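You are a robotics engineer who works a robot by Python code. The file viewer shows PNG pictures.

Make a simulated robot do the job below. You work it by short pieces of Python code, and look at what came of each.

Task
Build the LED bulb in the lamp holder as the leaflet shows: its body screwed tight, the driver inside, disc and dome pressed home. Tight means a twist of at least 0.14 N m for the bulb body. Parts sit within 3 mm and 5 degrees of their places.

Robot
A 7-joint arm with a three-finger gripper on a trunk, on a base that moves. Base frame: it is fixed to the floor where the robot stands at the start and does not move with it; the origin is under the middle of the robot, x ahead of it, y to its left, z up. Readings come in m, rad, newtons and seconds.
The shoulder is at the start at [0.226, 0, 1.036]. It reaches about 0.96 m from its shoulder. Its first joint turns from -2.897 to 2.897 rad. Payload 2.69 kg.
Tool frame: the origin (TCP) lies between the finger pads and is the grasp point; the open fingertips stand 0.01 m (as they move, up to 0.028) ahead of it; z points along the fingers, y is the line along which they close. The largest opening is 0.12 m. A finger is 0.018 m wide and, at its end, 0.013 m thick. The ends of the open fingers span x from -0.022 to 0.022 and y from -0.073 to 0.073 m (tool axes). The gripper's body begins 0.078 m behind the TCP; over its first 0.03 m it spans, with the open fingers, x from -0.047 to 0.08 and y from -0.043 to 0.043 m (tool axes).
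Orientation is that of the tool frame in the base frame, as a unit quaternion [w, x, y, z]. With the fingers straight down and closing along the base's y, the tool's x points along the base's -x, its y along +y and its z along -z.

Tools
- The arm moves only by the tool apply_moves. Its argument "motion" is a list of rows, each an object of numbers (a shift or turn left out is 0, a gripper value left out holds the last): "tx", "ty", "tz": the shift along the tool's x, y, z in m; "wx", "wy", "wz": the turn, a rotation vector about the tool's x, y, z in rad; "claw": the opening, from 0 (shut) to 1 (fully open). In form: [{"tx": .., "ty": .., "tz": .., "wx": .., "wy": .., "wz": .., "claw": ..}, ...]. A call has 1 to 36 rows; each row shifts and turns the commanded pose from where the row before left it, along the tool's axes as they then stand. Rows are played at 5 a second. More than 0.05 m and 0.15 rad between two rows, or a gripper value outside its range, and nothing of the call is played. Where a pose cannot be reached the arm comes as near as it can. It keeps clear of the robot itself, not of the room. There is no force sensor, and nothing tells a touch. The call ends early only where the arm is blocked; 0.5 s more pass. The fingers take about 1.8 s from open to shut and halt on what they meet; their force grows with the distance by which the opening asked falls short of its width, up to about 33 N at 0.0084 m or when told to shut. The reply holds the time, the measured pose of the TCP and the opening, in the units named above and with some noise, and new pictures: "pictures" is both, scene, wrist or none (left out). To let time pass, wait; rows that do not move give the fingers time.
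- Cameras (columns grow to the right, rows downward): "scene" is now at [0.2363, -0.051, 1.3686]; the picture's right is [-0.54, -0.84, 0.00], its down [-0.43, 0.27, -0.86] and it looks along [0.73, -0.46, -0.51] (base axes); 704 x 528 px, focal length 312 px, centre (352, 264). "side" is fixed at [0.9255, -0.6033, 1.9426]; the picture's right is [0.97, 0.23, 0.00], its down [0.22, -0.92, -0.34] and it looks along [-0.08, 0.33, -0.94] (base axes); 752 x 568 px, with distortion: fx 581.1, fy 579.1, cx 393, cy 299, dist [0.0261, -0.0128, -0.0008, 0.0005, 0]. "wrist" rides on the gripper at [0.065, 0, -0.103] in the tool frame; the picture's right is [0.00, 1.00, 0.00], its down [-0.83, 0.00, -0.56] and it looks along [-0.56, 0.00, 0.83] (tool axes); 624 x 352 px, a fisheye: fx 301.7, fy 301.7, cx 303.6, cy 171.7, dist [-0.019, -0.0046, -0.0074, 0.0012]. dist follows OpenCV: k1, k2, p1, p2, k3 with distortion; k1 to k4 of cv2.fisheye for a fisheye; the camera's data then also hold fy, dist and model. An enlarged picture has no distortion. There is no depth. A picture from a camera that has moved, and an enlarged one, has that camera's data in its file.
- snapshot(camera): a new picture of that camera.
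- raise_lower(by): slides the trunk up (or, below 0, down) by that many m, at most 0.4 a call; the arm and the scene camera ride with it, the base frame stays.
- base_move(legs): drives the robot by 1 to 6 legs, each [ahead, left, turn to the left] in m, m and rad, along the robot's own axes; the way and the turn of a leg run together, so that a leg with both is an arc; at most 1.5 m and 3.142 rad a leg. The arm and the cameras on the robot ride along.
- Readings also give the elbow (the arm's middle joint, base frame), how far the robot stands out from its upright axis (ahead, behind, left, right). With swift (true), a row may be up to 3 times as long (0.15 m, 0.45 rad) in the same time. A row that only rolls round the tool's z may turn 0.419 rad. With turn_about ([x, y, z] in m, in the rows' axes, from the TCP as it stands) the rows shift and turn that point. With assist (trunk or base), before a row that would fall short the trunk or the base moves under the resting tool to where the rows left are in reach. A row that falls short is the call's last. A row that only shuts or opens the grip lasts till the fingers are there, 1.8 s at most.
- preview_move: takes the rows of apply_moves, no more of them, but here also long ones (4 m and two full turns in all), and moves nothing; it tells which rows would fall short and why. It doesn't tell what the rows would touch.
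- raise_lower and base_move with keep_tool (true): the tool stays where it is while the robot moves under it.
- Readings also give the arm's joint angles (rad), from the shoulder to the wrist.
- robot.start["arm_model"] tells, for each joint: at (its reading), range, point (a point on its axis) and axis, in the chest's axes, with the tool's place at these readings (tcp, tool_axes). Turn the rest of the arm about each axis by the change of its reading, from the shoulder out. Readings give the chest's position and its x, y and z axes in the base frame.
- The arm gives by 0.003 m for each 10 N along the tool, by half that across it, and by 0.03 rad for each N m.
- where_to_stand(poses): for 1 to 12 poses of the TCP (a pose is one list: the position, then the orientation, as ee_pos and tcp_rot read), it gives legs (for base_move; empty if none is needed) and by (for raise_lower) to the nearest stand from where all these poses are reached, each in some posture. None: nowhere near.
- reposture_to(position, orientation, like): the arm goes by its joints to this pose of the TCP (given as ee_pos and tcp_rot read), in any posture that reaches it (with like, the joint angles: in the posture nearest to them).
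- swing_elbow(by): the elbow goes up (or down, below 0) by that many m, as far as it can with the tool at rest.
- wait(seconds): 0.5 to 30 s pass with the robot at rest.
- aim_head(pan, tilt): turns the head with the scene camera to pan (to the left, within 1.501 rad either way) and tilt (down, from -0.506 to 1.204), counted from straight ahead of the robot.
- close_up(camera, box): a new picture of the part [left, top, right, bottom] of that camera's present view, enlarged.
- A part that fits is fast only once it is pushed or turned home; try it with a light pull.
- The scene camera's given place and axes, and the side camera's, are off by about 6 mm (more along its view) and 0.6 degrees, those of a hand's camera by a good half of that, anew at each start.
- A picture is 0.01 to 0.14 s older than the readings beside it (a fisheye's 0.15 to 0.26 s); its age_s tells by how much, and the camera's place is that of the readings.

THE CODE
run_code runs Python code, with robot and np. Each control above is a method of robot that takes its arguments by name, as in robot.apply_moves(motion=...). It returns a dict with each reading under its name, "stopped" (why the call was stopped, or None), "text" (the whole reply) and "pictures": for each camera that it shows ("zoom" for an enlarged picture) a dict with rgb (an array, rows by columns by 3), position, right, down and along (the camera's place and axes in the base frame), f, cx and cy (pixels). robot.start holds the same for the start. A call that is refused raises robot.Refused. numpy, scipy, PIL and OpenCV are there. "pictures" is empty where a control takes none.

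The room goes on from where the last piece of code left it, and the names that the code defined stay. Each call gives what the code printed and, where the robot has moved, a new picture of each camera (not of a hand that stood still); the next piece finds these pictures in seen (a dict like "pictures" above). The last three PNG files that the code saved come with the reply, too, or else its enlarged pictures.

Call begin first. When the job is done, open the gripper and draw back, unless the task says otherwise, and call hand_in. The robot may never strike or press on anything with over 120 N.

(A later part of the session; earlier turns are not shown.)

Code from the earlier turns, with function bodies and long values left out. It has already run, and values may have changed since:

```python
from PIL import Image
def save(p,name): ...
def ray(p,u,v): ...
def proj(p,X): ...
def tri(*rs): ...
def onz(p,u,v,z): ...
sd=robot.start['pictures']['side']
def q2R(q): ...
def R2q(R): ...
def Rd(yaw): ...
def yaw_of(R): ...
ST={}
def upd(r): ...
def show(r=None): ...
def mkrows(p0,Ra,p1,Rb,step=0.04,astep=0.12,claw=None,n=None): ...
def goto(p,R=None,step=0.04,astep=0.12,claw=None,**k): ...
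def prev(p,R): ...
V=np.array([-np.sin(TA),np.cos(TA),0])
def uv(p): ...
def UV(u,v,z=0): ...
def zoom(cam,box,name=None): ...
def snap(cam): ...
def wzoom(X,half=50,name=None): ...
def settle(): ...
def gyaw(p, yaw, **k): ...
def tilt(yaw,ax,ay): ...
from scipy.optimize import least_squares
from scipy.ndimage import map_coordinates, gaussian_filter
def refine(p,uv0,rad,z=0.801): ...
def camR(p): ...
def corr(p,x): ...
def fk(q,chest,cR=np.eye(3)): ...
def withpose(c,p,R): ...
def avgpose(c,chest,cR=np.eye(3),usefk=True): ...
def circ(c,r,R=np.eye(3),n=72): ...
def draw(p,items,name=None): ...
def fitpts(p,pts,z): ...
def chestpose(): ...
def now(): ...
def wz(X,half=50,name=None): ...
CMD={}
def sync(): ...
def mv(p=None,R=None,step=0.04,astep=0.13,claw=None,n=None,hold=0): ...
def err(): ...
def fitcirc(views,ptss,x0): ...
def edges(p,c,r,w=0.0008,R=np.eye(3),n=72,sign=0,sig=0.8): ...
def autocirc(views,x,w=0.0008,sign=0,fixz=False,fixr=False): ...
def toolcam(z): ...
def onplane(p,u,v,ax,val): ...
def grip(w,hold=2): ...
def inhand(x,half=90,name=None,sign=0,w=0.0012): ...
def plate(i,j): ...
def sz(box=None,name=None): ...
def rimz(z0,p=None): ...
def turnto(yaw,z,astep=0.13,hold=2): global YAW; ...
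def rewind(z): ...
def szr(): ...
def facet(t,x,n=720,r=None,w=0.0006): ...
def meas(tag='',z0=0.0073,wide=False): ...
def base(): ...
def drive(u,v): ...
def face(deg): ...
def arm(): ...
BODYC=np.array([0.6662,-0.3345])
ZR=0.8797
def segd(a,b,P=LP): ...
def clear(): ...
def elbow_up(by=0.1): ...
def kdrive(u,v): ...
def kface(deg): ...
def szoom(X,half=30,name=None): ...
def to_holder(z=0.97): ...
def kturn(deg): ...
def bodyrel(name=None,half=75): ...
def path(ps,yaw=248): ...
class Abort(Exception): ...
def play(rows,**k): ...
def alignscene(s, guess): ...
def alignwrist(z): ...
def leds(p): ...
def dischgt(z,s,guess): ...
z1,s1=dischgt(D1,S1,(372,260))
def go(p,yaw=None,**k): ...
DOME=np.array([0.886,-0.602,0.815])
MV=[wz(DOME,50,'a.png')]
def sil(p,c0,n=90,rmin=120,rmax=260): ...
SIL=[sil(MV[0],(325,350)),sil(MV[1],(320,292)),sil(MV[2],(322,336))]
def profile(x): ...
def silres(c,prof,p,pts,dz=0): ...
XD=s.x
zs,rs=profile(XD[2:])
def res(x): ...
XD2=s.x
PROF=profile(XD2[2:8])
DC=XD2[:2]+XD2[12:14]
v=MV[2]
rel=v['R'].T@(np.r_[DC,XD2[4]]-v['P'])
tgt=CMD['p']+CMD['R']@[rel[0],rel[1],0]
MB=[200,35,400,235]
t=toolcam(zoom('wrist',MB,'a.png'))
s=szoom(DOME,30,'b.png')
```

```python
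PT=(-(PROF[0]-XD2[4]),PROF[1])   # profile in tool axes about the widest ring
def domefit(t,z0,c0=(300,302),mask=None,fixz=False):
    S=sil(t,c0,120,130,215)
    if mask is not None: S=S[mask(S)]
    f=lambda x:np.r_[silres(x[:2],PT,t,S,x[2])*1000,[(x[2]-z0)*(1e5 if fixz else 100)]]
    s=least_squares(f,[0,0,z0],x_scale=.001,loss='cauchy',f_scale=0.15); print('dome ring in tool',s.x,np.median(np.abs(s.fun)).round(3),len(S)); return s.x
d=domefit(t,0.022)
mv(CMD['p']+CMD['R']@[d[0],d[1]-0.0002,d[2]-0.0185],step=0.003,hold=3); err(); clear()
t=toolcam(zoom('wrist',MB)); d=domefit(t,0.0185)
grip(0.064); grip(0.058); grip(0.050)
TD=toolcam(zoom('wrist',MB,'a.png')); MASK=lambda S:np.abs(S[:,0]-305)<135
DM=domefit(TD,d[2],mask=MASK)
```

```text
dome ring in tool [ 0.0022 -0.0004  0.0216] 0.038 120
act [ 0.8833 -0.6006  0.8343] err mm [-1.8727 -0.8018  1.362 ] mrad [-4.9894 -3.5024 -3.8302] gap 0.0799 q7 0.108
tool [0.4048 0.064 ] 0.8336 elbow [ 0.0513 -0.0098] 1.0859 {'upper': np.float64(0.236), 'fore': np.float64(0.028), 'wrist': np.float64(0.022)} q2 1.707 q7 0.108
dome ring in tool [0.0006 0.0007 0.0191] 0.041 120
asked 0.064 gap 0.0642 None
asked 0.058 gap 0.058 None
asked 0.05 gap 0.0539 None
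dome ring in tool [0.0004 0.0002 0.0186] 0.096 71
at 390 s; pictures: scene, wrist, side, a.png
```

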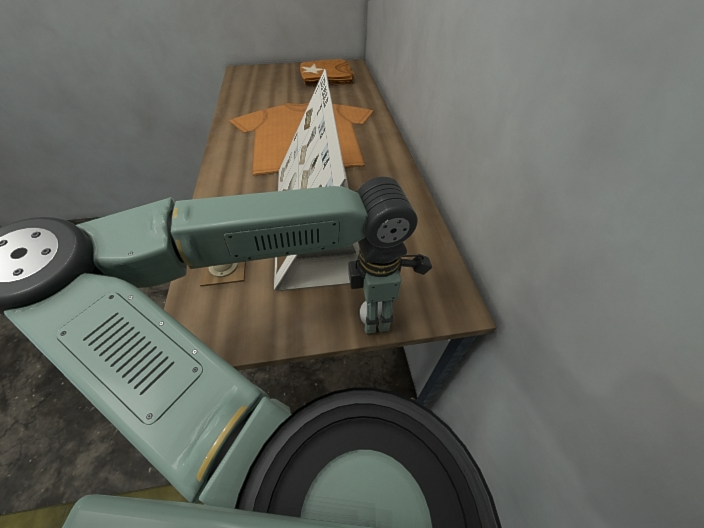

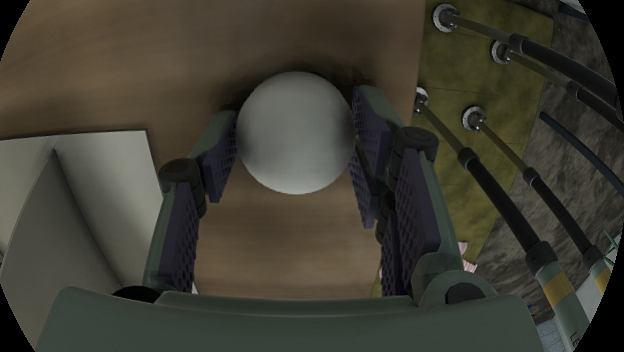

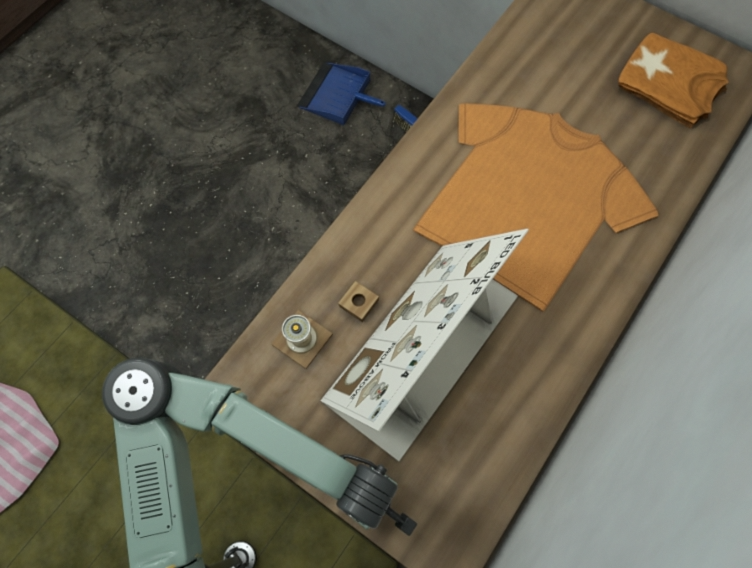

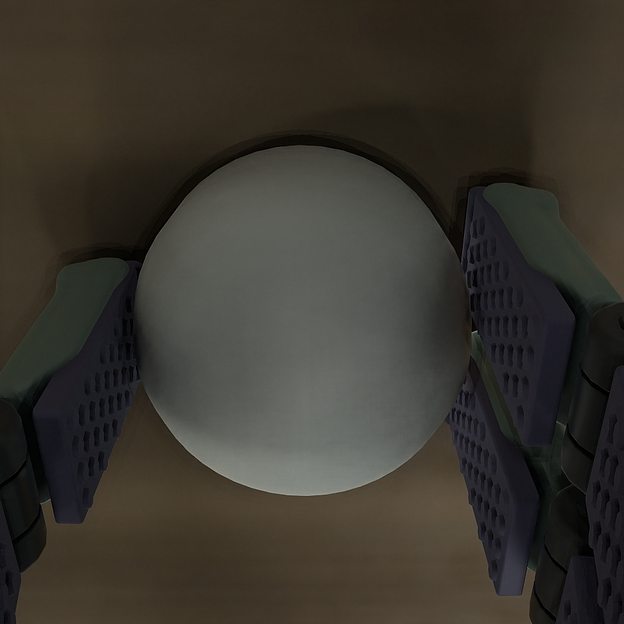

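```python
(p,R),_=now(); NZ=R.T@[0,0,-1.]; print('dome axis in tool',NZ)
mv(CMD['p']+[0,0,0.01],step=0.003); 
mv(CMD['p']+[0,0,0.04]-0.02*V,step=0.01,hold=2); clear(); print(ST['gap'])
t=toolcam(zoom('wrist',MB,'a.png')); domefit(t,DM[2],mask=MASK)
go(UV(0.405,0.03,0.98),158,step=0.025); clear()
go(UV(0.30,0.02,1.0),170,step=0.025); clear()
go(UV(0.16,0.04,1.0),220,step=0.025); clear()
go([*BODYC,0.96],273,step=0.025,hold=2); clear(); err()
upd(robot.aim_head(pan=0.6,tilt=0.7))
t=toolcam(zoom('wrist',MB,'b.png')); DM=domefit(t,DM[2],mask=MASK)
s=szoom([*BODYC,0.905],36,'c.png')
```

```text
dome axis in tool [-0.0048 -0.0027  1.    ]
tool [0.407  0.0431] 0.8852 elbow [ 0.0494 -0.0151] 1.1102 {'upper': np.float64(0.244), 'fore': np.float64(0.06), 'wrist': np.float64(0.042)} q2 1.765 q7 0.077
0.0539
dome ring in tool [0.0004 0.0002 0.0186] 0.093 68
tool [0.4029 0.0284] 0.9792 elbow [ 0.053  -0.0326] 1.1538 {'upper': np.float64(0.259), 'fore': np.float64(0.13), 'wrist': np.float64(0.056)} q2 1.857 q7 0.096
tool [0.2991 0.0202] 1.0014 elbow [-0.008  -0.1506] 1.1467 {'upper': np.float64(0.305), 'fore': np.float64(0.168), 'wrist': np.float64(0.082)} q2 1.831 q7 0.227
tool [0.1614 0.0392] 1.0013 elbow [-0.0193 -0.2637] 1.153 {'upper': np.float64(0.311), 'fore': np.float64(0.238), 'wrist': np.float64(0.16)} q2 1.847 q7 -0.129
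tool [0.1054 0.2293] 0.9591 elbow [ 0.0086 -0.1167] 1.1615 {'upper': np.float64(0.297), 'fore': np.float64(0.246), 'wrist': np.float64(0.164)} q2 1.911 q7 -0.799
act [ 0.6669 -0.3345  0.9588] err mm [ 0.7456  0.0146 -1.155 ] mrad [-2.3585  4.2497 -4.7775] gap 0.0539 q7 -0.799
dome ring in tool [0.0005 0.0003 0.0184] 0.15 70
at 401 s; pictures: scene, wrist, side, a.png, b.png, c.png
```

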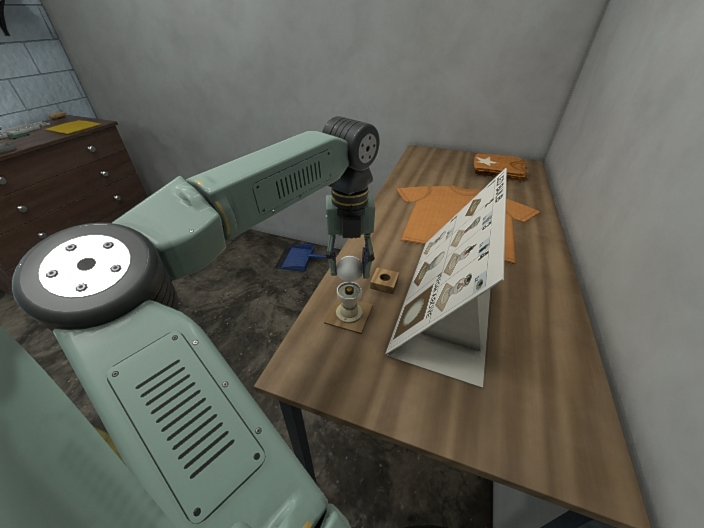

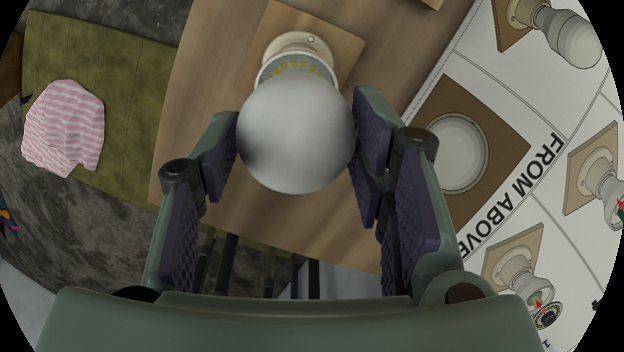

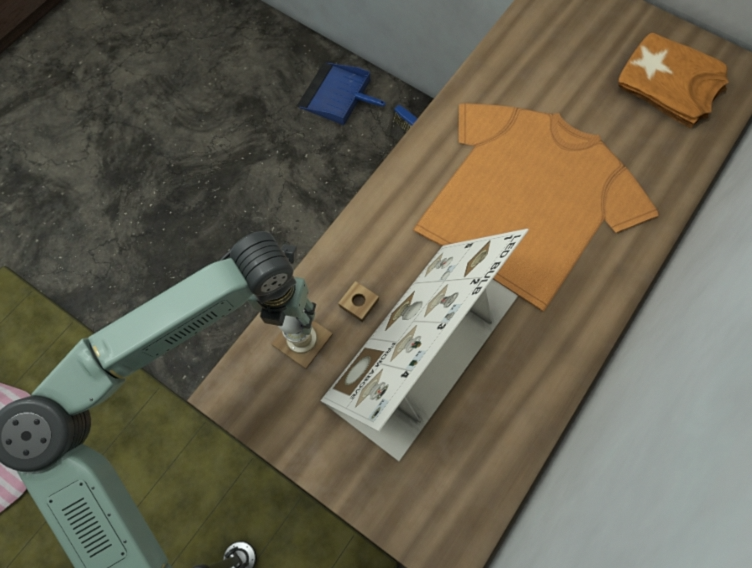

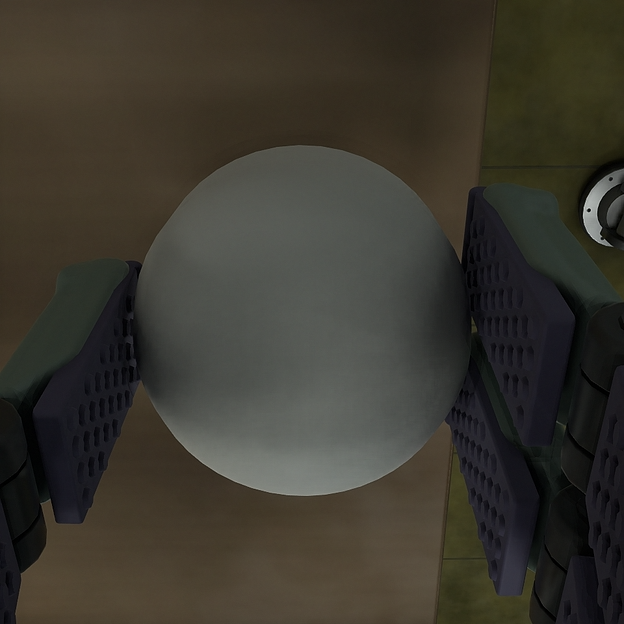

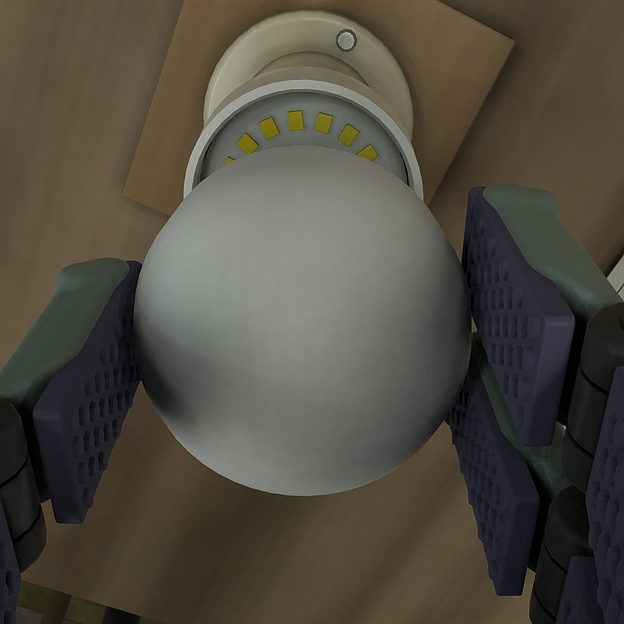

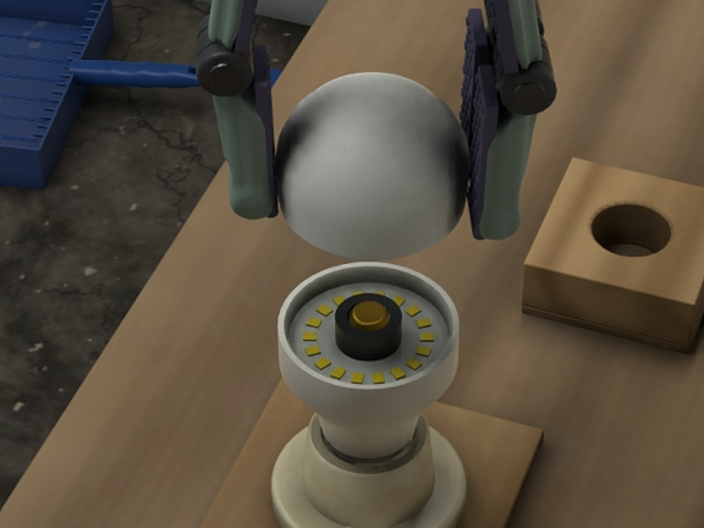

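```python
DM=np.array([0.0004,0.0002,0.0186])
q,_=refine(z1,(375,77),np.arange(0.0027,0.0033,0.0002),z=0.8115); SCR=onz(z1,*q,0.8115); print('screw',SCR)
def relbody(name=None):
    z=wz([*BODYC,0.86],70); t=toolcam(z)
    g=proj(z,SCR)[0]; best=None
    q=g
    for i in range(4): q,_=refine(z,q,np.arange(0.0027,0.0033,0.0002),z=0.8115)
    off=onz(z,*q,0.8115)-SCR
    r1=z['R'].T@(np.r_[BODYC,ZR]+off-z['P'])
    E=edges(z,np.r_[BODYC,ZR]+off,0.0272,0.0008,n=144); keep=silres(DM[:2],PT,t,E,DM[2])>0.0008; E=E[keep&(E[:,1]<300)]
    r2=None
    if len(E)>12:
        s=least_squares(lambda c:np.array([np.linalg.norm(onz(z,u,v,ZR)[:2]-c)-0.0272 for u,v in E])*1000,BODYC+off[:2],x_scale=.001,loss='cauchy',f_scale=0.1); r2=z['R'].T@(np.r_[s.x,ZR]-z['P'])
    print('by screw',r1,'by rim',r2,len(E))
    if name: draw(z,[circ(np.r_[BODYC,ZR]+off,0.0272),circ(SCR+off,0.003)],name)
    return r1,r2
go([*BODYC,0.935],273,step=0.01,hold=3); err(); r1,r2=relbody('a.png')
```

```text
screw [ 0.6759 -0.31    0.8115]
act [ 0.6673 -0.3353  0.9352] err mm [ 1.1477 -0.7751  0.1732] mrad [-3.2803 -3.8665 -6.8904] gap 0.0539 q7 -0.808
by screw [ 0.0013 -0.0014  0.0555] by rim [ 0.0014 -0.0014  0.0555] 49
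at 403 s; pictures: scene, wrist, side, a.png
```

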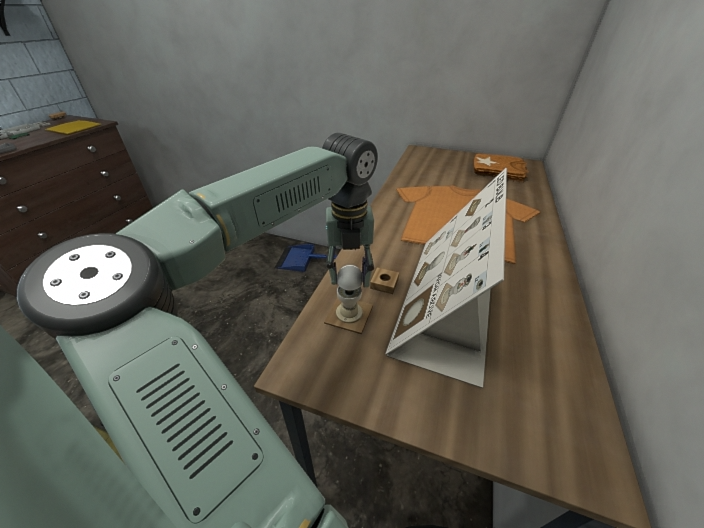

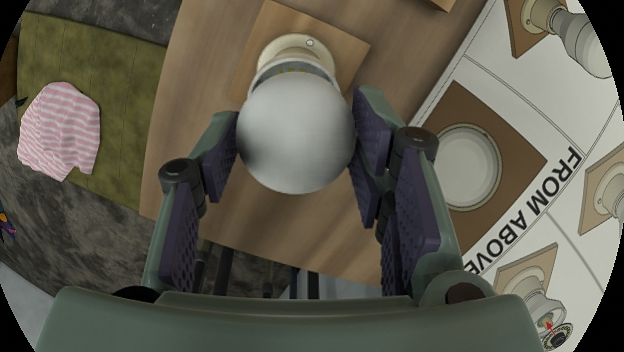

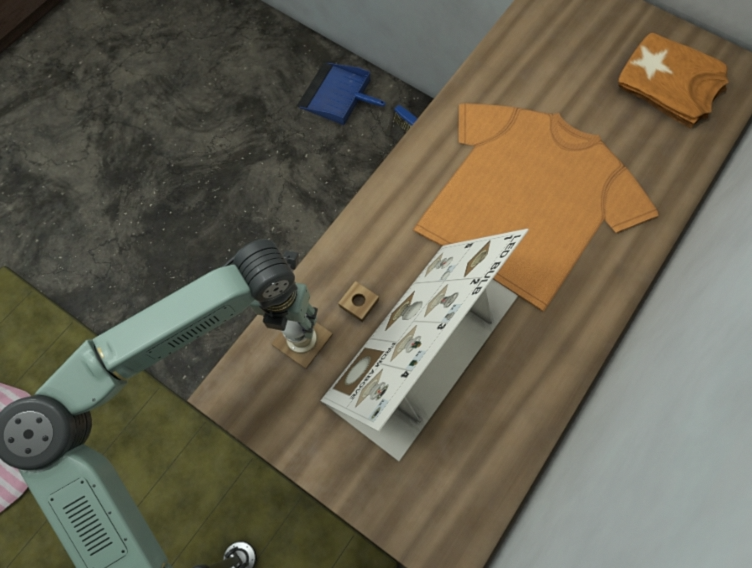

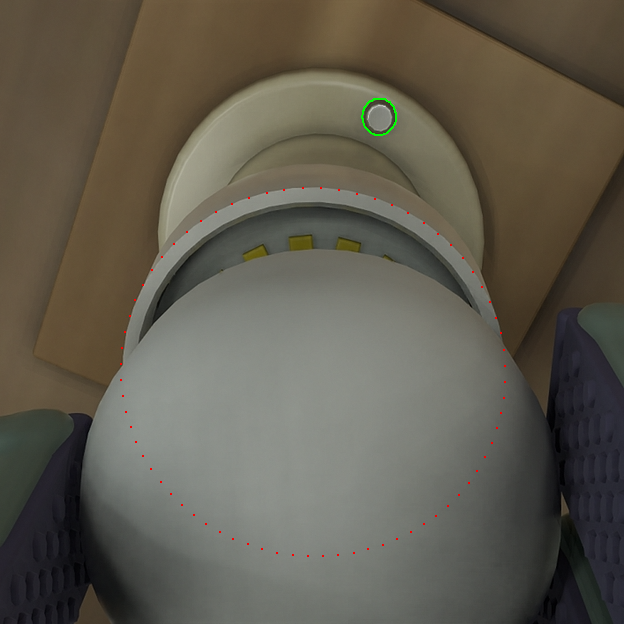

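```python
tg=DM[:2]+NZ[:2]*0.015
mv(CMD['p']+CMD['R']@[r2[0]-tg[0],r2[1]-tg[1],0]+[0,0,-0.017],step=0.005,hold=3); err(); r1,r2=relbody('a.png'); print('want',tg)
s=szoom([*BODYC,0.885],26,'b.png')
```

```text
act [ 0.6653 -0.3347  0.917 ] err mm [ 0.6953 -1.2733 -1.0389] mrad [-3.4082 -4.1116 -7.1432] gap 0.0539 q7 -0.81
by screw [0.0003 0.0011 0.0373] by rim [0.0003 0.0011 0.0373] 37
want [0.0003 0.0002]
at 404 s; pictures: scene, wrist, side, a.png, b.png
```

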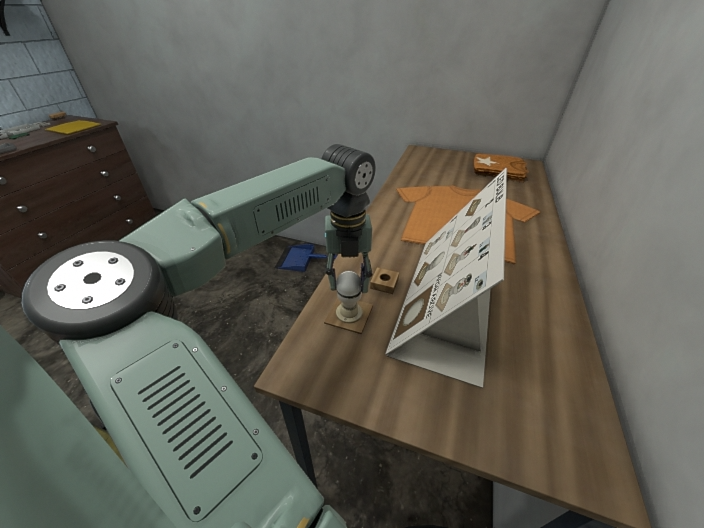

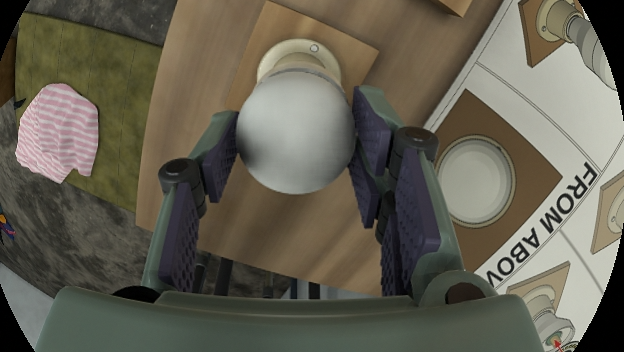

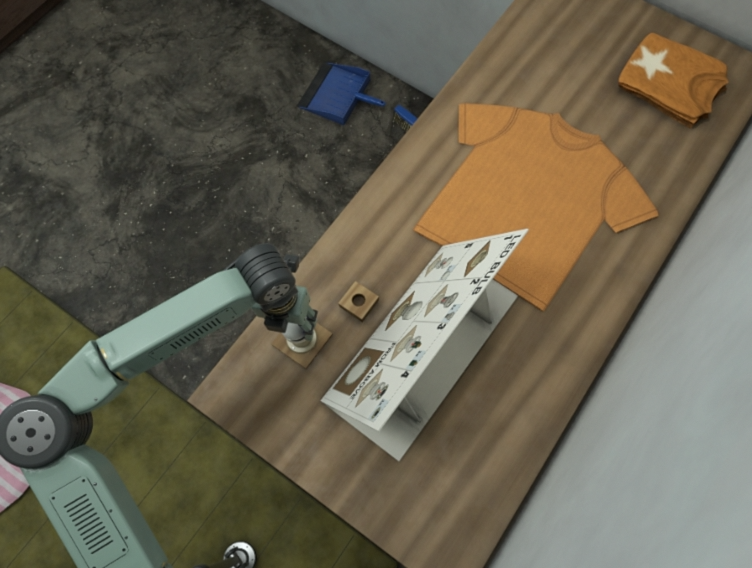

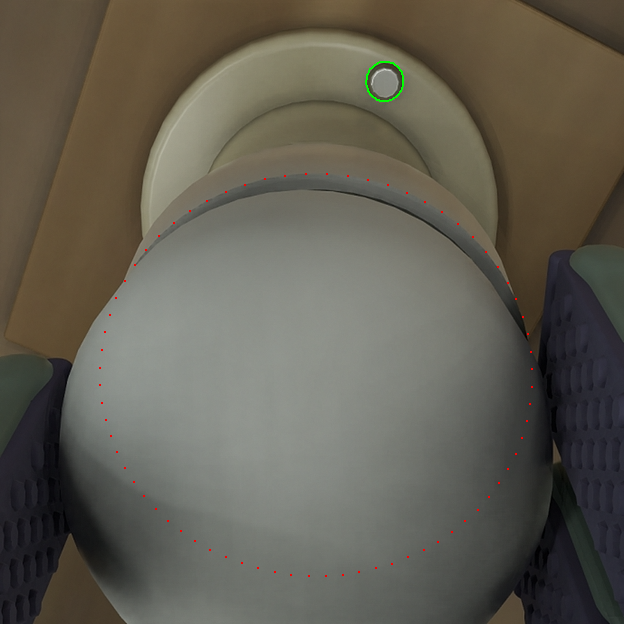

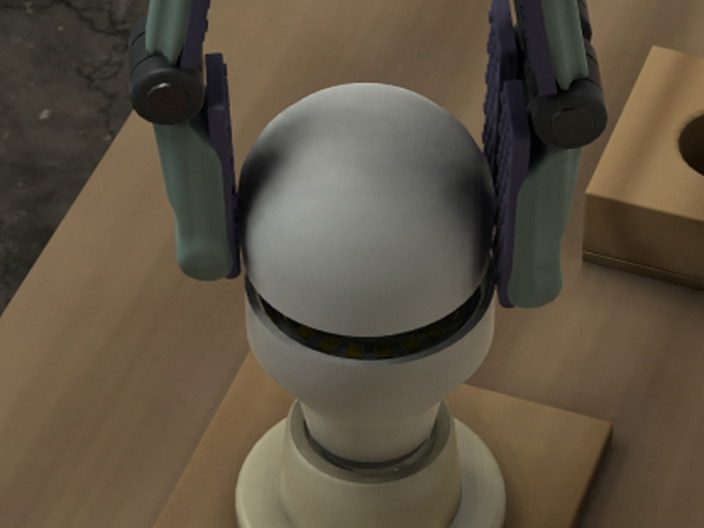

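```python
mv(CMD['p']+CMD['R']@[r2[0]-tg[0],0.0008,0]+[0,0,-0.001],hold=3); err(); r1,r2=relbody()
ims=[szoom([*BODYC,0.885],26)['rgb'][:,130:570]]
if abs(r1[1]-tg[1])>0.0004 or abs(r1[0]-tg[0])>0.0005:
    mv(CMD['p']+CMD['R']@[0.7*(r1[0]-tg[0]),0.7*(r1[1]-tg[1]),0],hold=3); err(); r1,r2=relbody()
for dz in (0.002,0.002,0.002):
    mv(CMD['p']+[0,0,-dz],step=0.001,hold=3); p,R=err(); r1,r2=relbody()
    ims.append(szoom([*BODYC,0.885],26)['rgb'][:,130:570])
    if p[2]-CMD['p'][2]>0.002: print('contact'); break
Image.fromarray(np.hstack(ims)).save('a.png')
t=toolcam(zoom('wrist',MB,'b.png'))
```

```text
act [ 0.6663 -0.3337  0.916 ] err mm [ 0.8915 -0.2655 -1.0247] mrad [-2.2442 -3.6623 -7.0131] gap 0.0539 q7 -0.81
by screw [-0.0005 -0.0001  0.0363] by rim None 0
act [ 0.6664 -0.3347  0.9164] err mm [ 1.0927 -0.6481 -0.5846] mrad [-3.5709 -3.8189 -6.3373] gap 0.0539 q7 -0.812
by screw [ 0.0003 -0.      0.0367] by rim [0.0004 0.     0.0367] 37
act [ 0.6662 -0.3343  0.9141] err mm [ 0.9476 -0.2766 -0.8988] mrad [-3.7279 -4.1919 -7.2512] gap 0.0539 q7 -0.812
by screw [0.0003 0.     0.0344] by rim [0.0004 0.0001 0.0344] 29
act [ 0.6655 -0.3359  0.9114] err mm [ 0.2465 -1.8843 -1.6356] mrad [-3.3476 -3.8846 -6.8684] gap 0.0539 q7 -0.815
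by screw [0.0012 0.0001 0.0317] by rim [0.0013 0.0001 0.0317] 32
act [ 0.6661 -0.3345  0.909 ] err mm [ 0.7971 -0.4969 -1.9712] mrad [-3.1543 -4.6501 -6.7139] gap 0.0539 q7 -0.813
by screw [ 0.0002 -0.      0.0293] by rim None 0
at 410 s; pictures: scene, wrist, side, a.png, b.png
```

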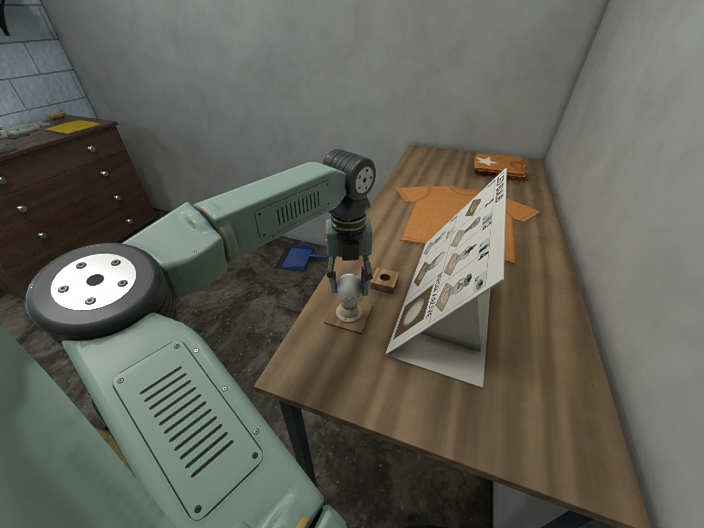

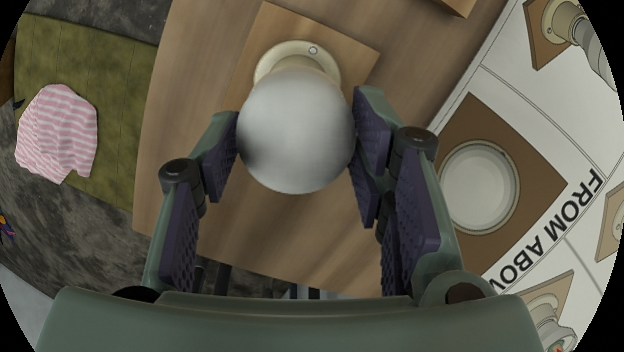

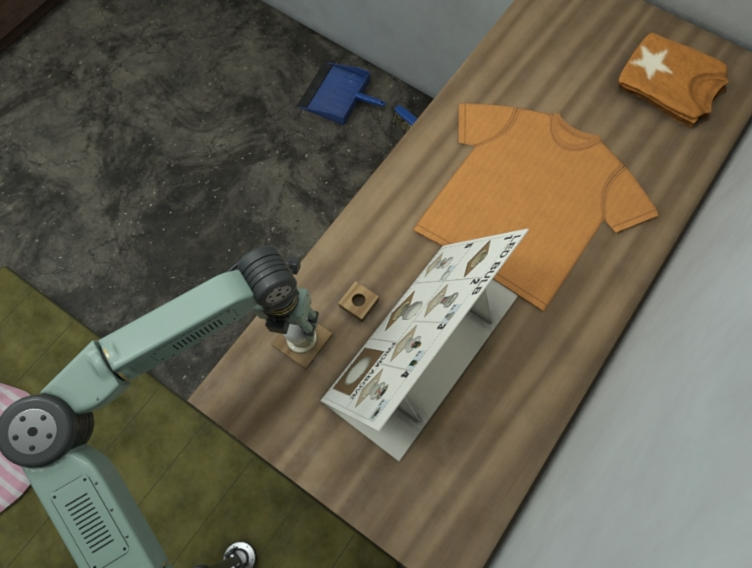

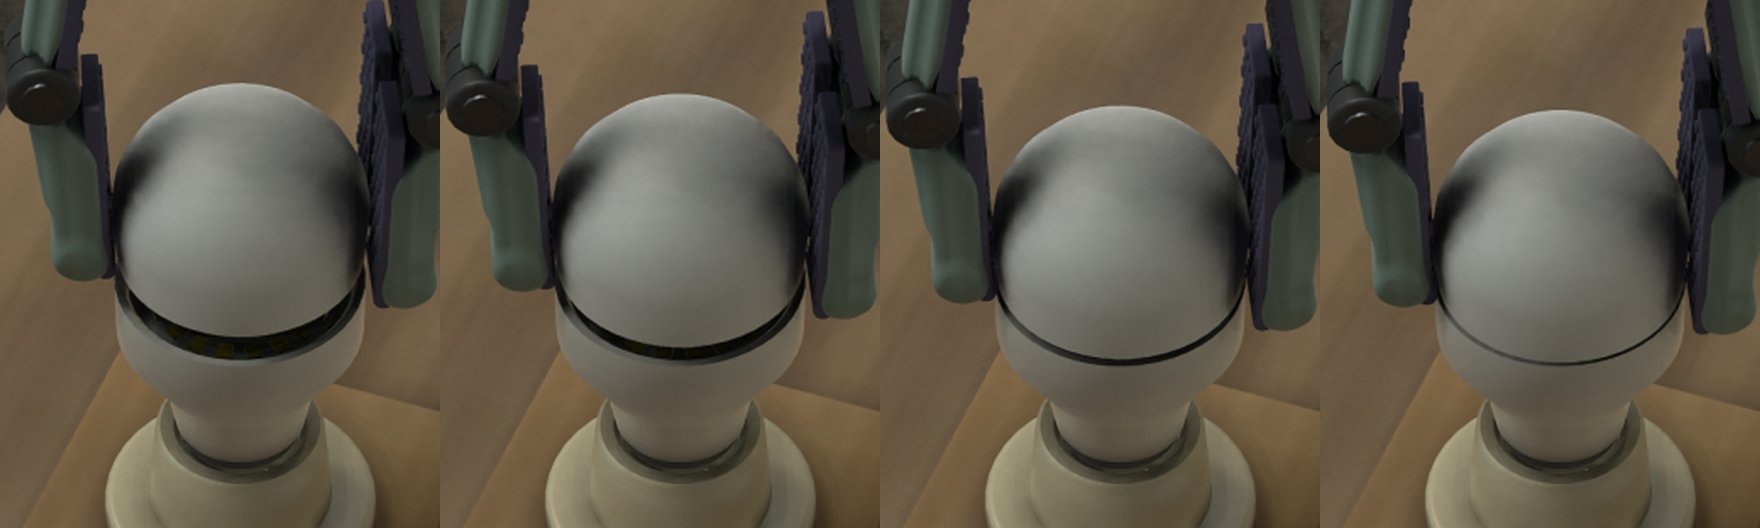

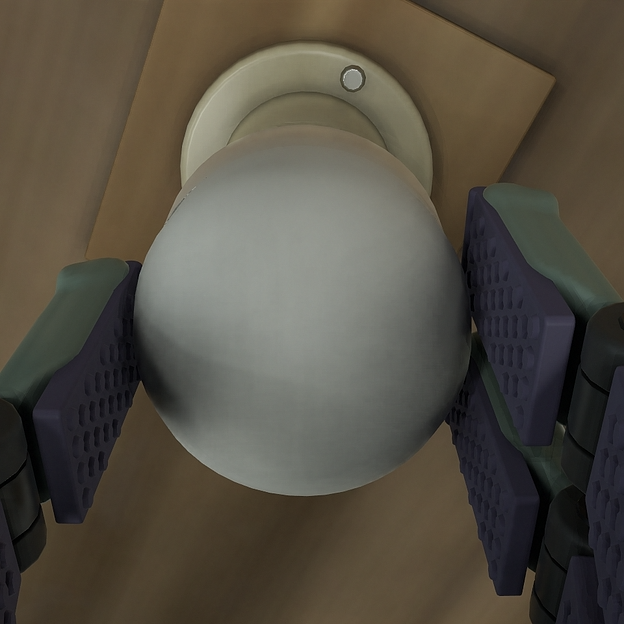

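```python
mv(CMD['p']+[0,0,-0.002],step=0.001,hold=3); err()
a=szoom([*BODYC,0.885],26)['rgb'][:,130:570]
grip(0.06,1); grip(0.075,0)
b=szoom([*BODYC,0.885],26)['rgb'][:,130:570]
mv(CMD['p']+[0,0,0.045],step=0.01,hold=2); err()
c=szoom([*BODYC,0.885],26)['rgb'][:,130:570]
Image.fromarray(np.hstack([a,b,c])).save('a.png')
z=wz([*BODYC,0.885],70,'b.png'); r1,_=relbody()
```

```text
act [ 0.6657 -0.3351  0.9086] err mm [ 0.3812 -1.0369 -0.3896] mrad [-3.3332 -4.3292 -6.9243] gap 0.0539 q7 -0.813
asked 0.06 gap 0.0599 None
asked 0.075 gap 0.0747 None
act [ 0.6656 -0.3345  0.9525] err mm [ 0.3176 -0.4822 -1.4945] mrad [-3.2343 -5.3929 -7.8908] gap 0.0747 q7 -0.792
by screw [0.     0.0002 0.0728] by rim [0.     0.0001 0.0728] 48
at 414 s; pictures: scene, wrist, side, a.png, b.png
```

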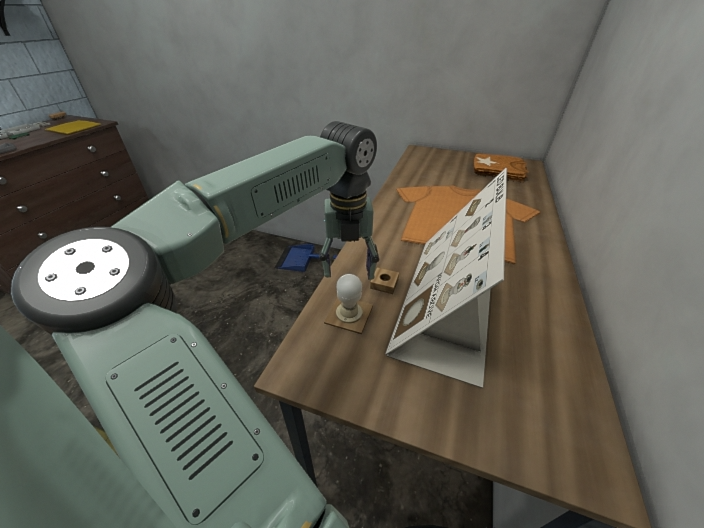

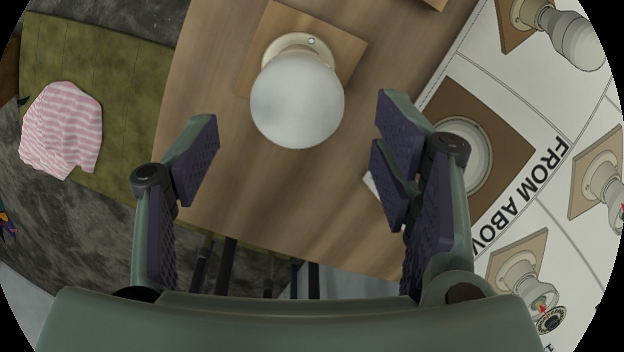

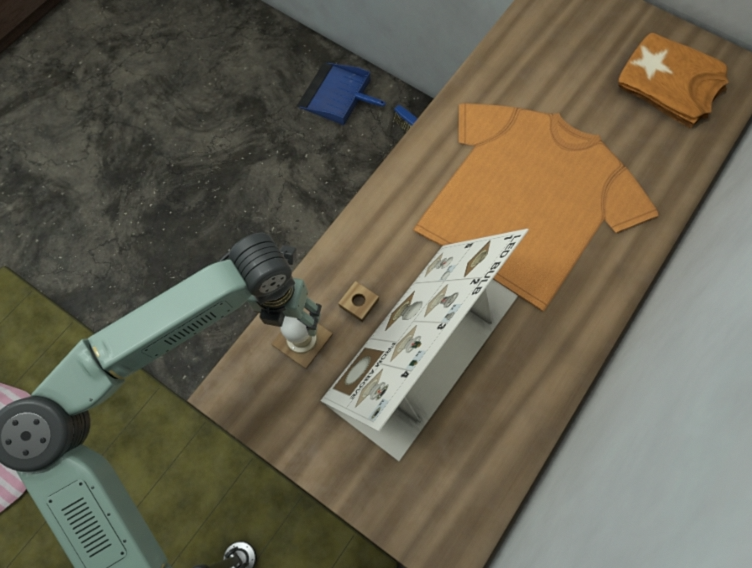

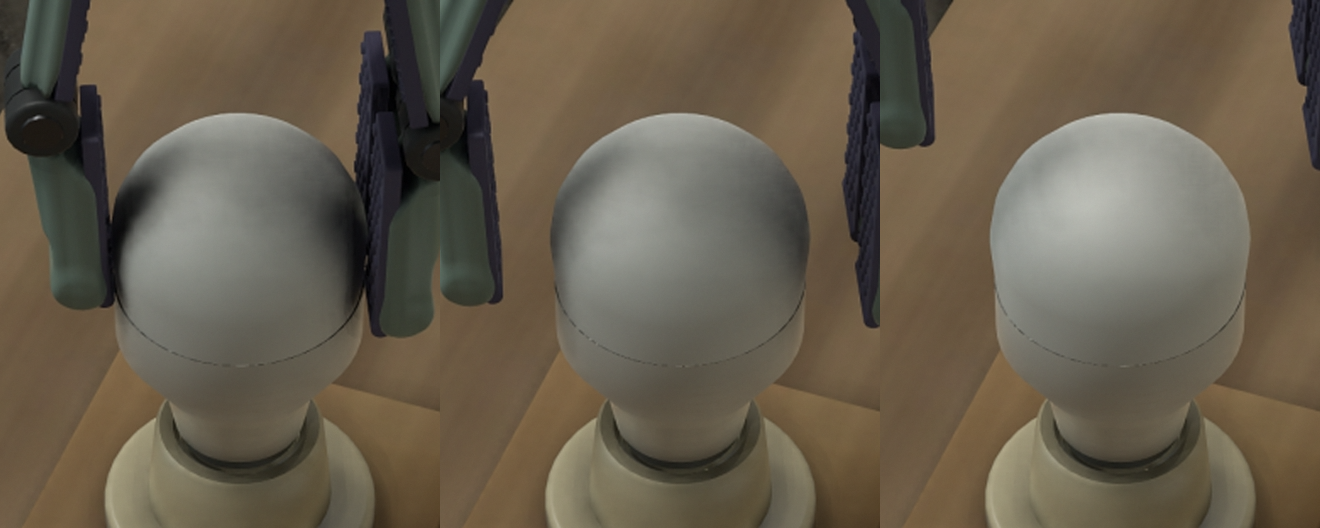

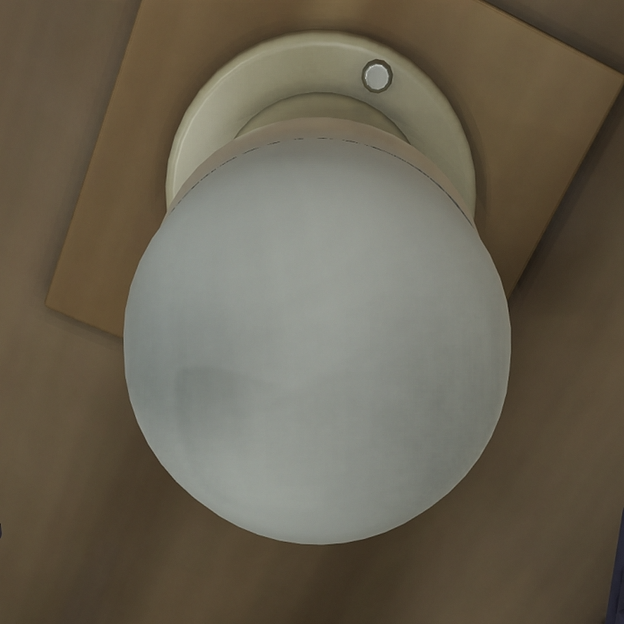

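```python
grip(0.001,2)
e0=-0.0013
mv(CMD['p']+[0,0,-0.007],step=0.002,hold=2); err()
ims=[]
for i in range(5):
    mv(CMD['p']+[0,0,-0.003],step=0.001,hold=3); p,R=err(); F=(p[2]-CMD['p'][2]-e0)/0.0003; print('force ~',F)
    ims.append(szoom([*BODYC,0.89],26)['rgb'][:,130:570])
    if F>24: break
mv(CMD['p']+[0,0,0.022],step=0.004,hold=2); err()
ims.append(szoom([*BODYC,0.89],26)['rgb'][:,130:570])
Image.fromarray(np.hstack(ims[-4:])).save('a.png')
```

```text
asked 0.001 gap 0.0 None
act [ 0.6654 -0.3339  0.9462] err mm [ 0.0912  0.1496 -0.8388] mrad [-3.2959 -5.5955 -7.6202] gap 0.0 q7 -0.796
act [ 0.666  -0.3344  0.9422] err mm [ 0.6821 -0.3483 -1.8158] mrad [-3.6862 -5.6607 -7.4074] gap 0.0 q7 -0.798
force ~ -1.7194104141381492
act [ 0.6656 -0.3349  0.9416] err mm [ 0.3483 -0.9204  0.634 ] mrad [-1.5654 -5.1383 -7.4815] gap 0.0 q7 -0.799
force ~ 6.446680982672904
act [ 0.665  -0.3358  0.942 ] err mm [-0.2722 -1.7331  3.9938] mrad [ 0.7996 -5.0752 -7.1181] gap 0.0 q7 -0.799
force ~ 17.64595103217962
act [ 0.6652 -0.3359  0.9416] err mm [-0.0519 -1.8658  6.5934] mrad [ 1.5222 -4.6748 -7.8903] gap 0.0 q7 -0.805
force ~ 26.311477001429544
act [ 0.6657 -0.3362  0.9548] err mm [ 0.4073 -2.1508 -2.2263] mrad [-2.5964 -5.8196 -7.8986] gap 0.0 q7 -0.796
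at 425 s; pictures: scene, wrist, side, a.png
```

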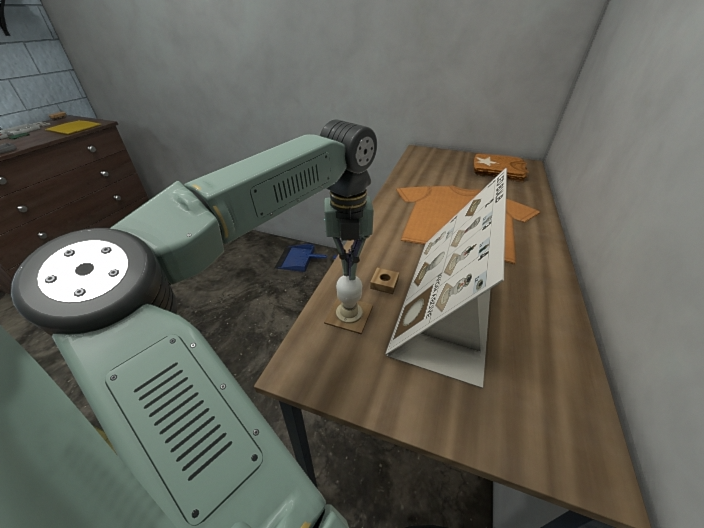

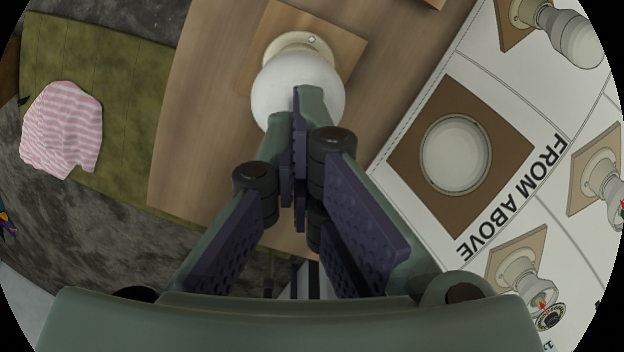

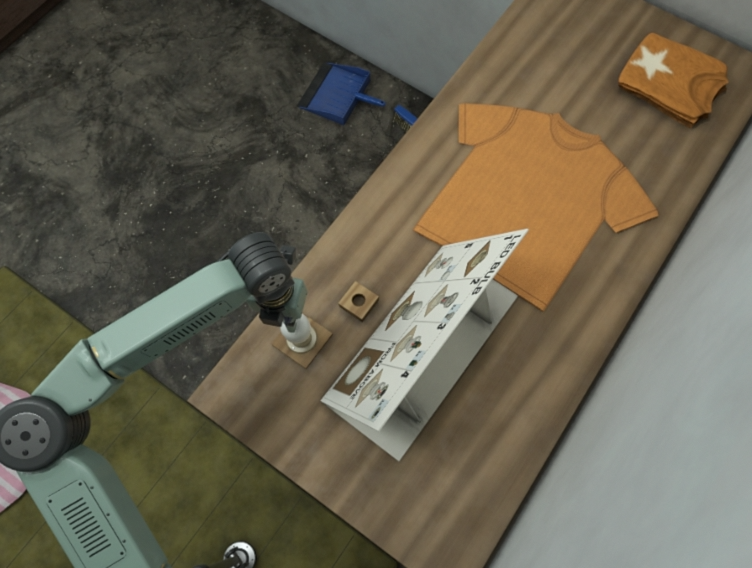

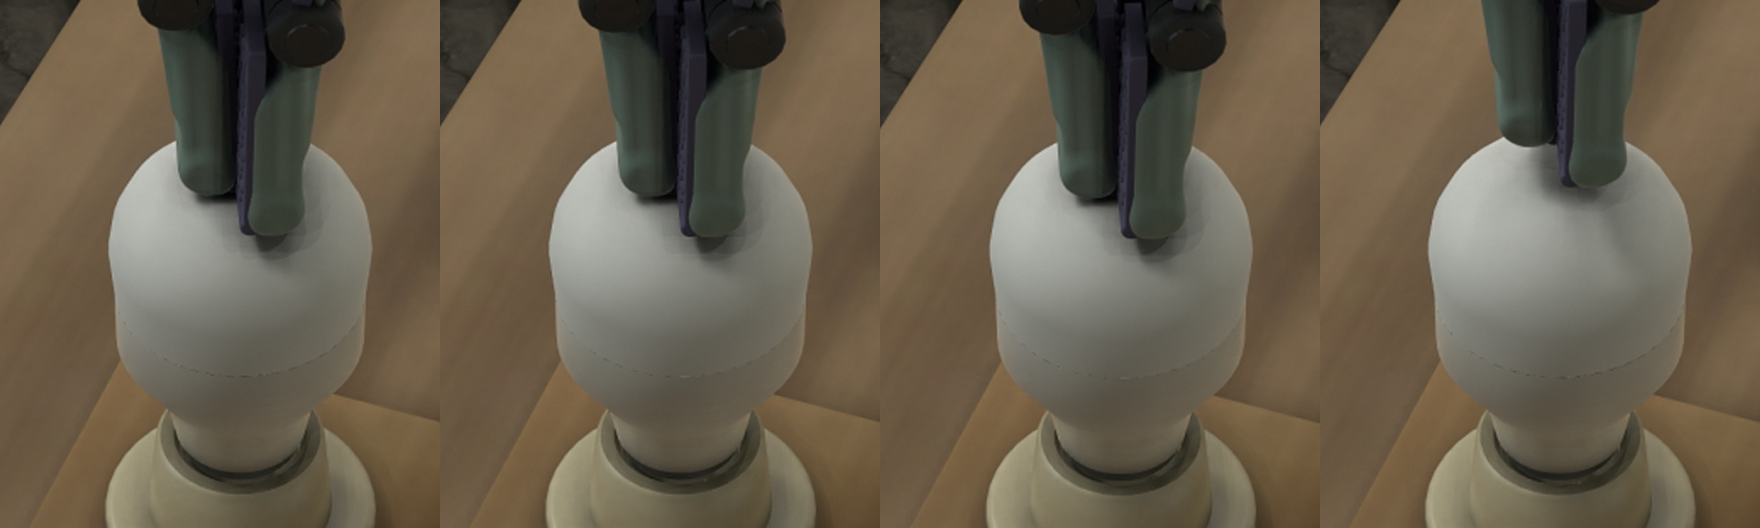

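```python
grip(0.075,1); r1,_=relbody()
mv(CMD['p']+CMD['R']@[r1[0],r1[1],0]+[0,0,-(r1[2]-0.0305)],step=0.008,hold=3); err(); r1,_=relbody()
mv(CMD['p']+CMD['R']@[0.8*r1[0],0.8*(r1[1]-0.0002),0],hold=3); p0,_=err(); r1,_=relbody()
grip(0.058,0); grip(0.0522,3)
ims=[szoom([*BODYC,0.885],26)['rgb'][:,130:570]]
for dz in (0.0012,0.0012):
    mv(CMD['p']+[0,0,dz],step=0.0006,hold=3); p,R=err(); print('hand rose mm',(p[2]-p0[2])*1000); ims.append(szoom([*BODYC,0.885],26)['rgb'][:,130:570])
grip(0.075,1); ims.append(szoom([*BODYC,0.885],26)['rgb'][:,130:570])
Image.fromarray(np.hstack(ims)).save('a.png')
```

```text
asked 0.075 gap 0.0745 None
by screw [ 0.0014 -0.      0.074 ] by rim [0.0013 0.     0.074 ] 40
act [ 0.6658 -0.3333  0.9112] err mm [ 0.6151 -0.5859 -2.2175] mrad [-3.8595 -5.0409 -8.4147] gap 0.0745 q7 -0.81
by screw [-0.0008  0.0004  0.0315] by rim None 0
act [ 0.6655 -0.3343  0.9111] err mm [ 0.1091 -1.0006 -2.3861] mrad [-3.2896 -5.2937 -7.2221] gap 0.0745 q7 -0.812
by screw [0.0001 0.0005 0.0314] by rim None 1
asked 0.058 gap 0.0576 None
asked 0.0522 gap 0.0547 None
act [ 0.6656 -0.3342  0.9114] err mm [ 0.2131 -0.8865 -3.2312] mrad [-3.1229 -4.7653 -7.7968] gap 0.0547 q7 -0.812
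hand rose mm 0.3549555913302527
act [ 0.666  -0.3341  0.9114] err mm [ 0.578  -0.7987 -4.4432] mrad [-3.9098 -4.1632 -8.433 ] gap 0.0547 q7 -0.812
hand rose mm 0.3428972101880978
asked 0.075 gap 0.0743 None
at 435 s; pictures: scene, wrist, side, a.png
```

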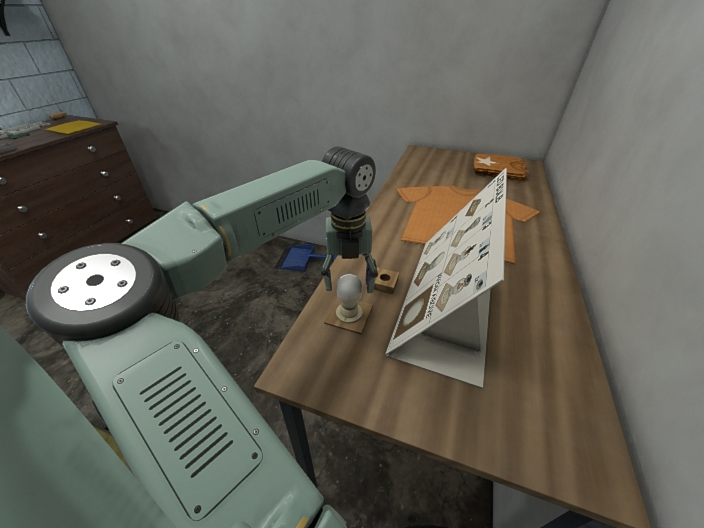

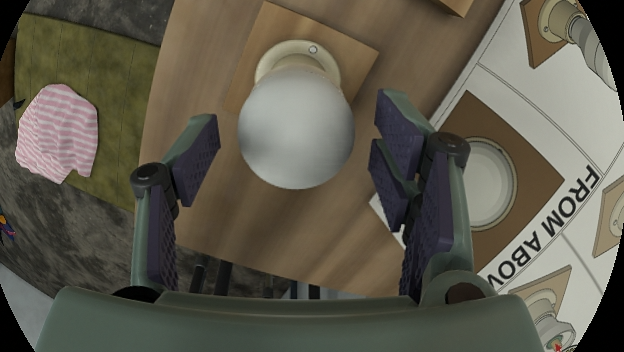

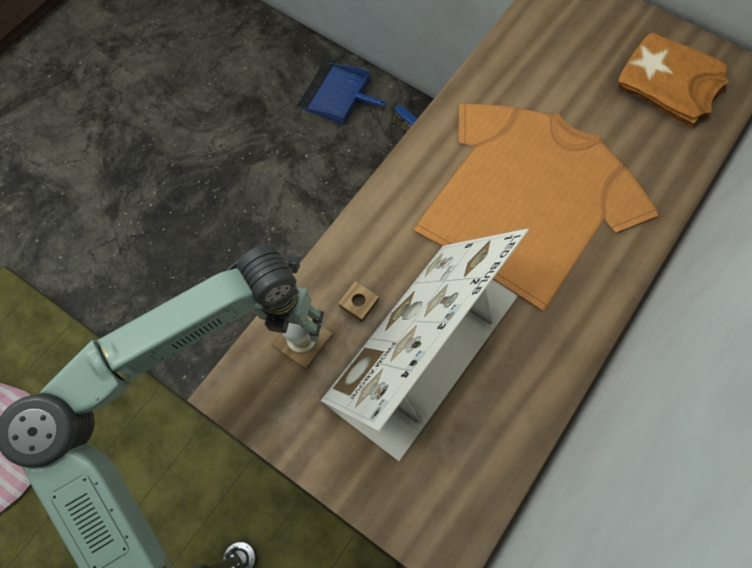

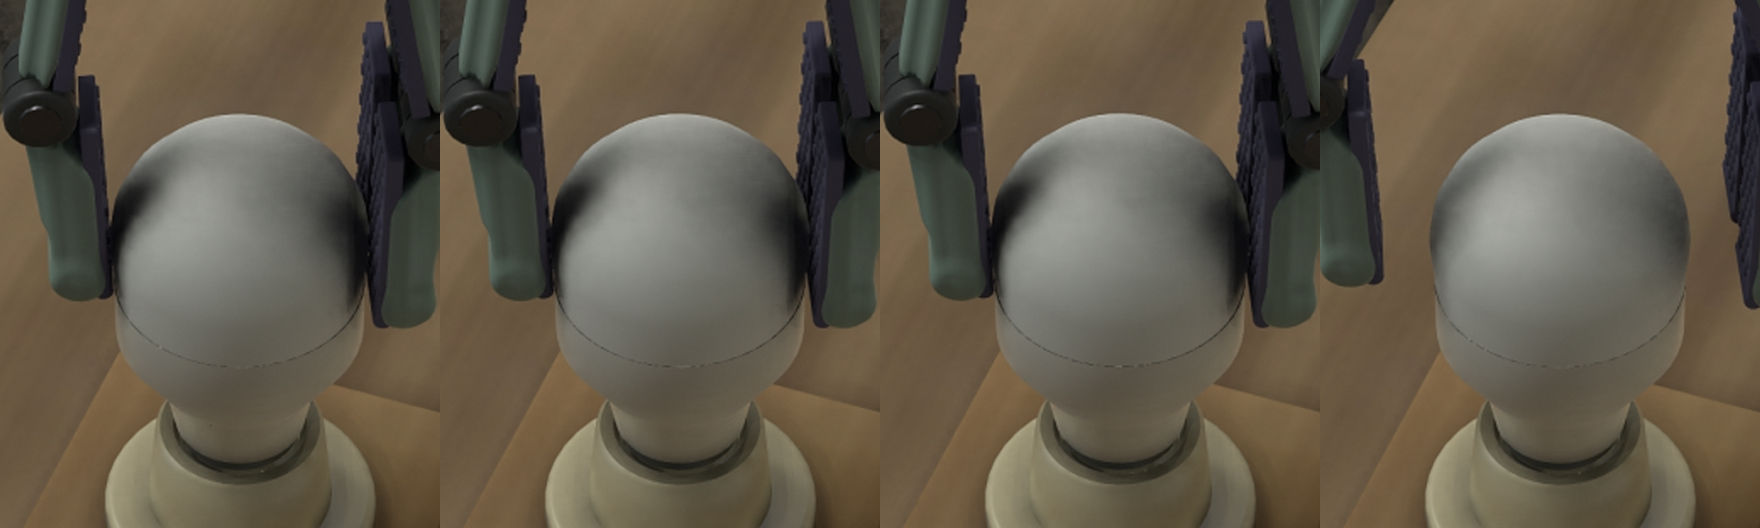

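```python
mv(CMD['p']+[0,0,0.06],step=0.01); grip(0.12,0)
sync(); go([*BODYC,1.02],273); go(UV(0.06,0.08,1.04),273,hold=3); clear()
upd(robot.wait(seconds=2))
s=szoom([*BODYC,0.86],42,'a.png')
zoom('side',[255,270,395,380],'b.png')
sd3=snap('side')
df=np.abs(sd3['rgb'].astype(int)-sd['rgb']).sum(2); Image.fromarray(np.clip(df*2,0,255).astype(np.uint8)).save('c.png'); show()
```

```text
asked 0.12 gap 0.1199 None
tool [0.0608 0.0814] 1.0399 elbow [-0.008  -0.2581] 1.1765 {'upper': np.float64(0.312), 'fore': np.float64(0.329), 'wrist': np.float64(0.248)} q2 1.937 q7 -0.724
t 442.0 p [0.571, -0.4546, 1.0397] yaw -87.1 zax [-0.0041 -0.0043 -1.    ] gap 0.1199 
   q [-1.976, 1.937, 1.176, 1.888, 1.087, 1.806, -0.724] elb [0.379, -0.7441, 1.1763] stop None
at 442 s; pictures: scene, wrist, side, a.png, b.png, c.png
```

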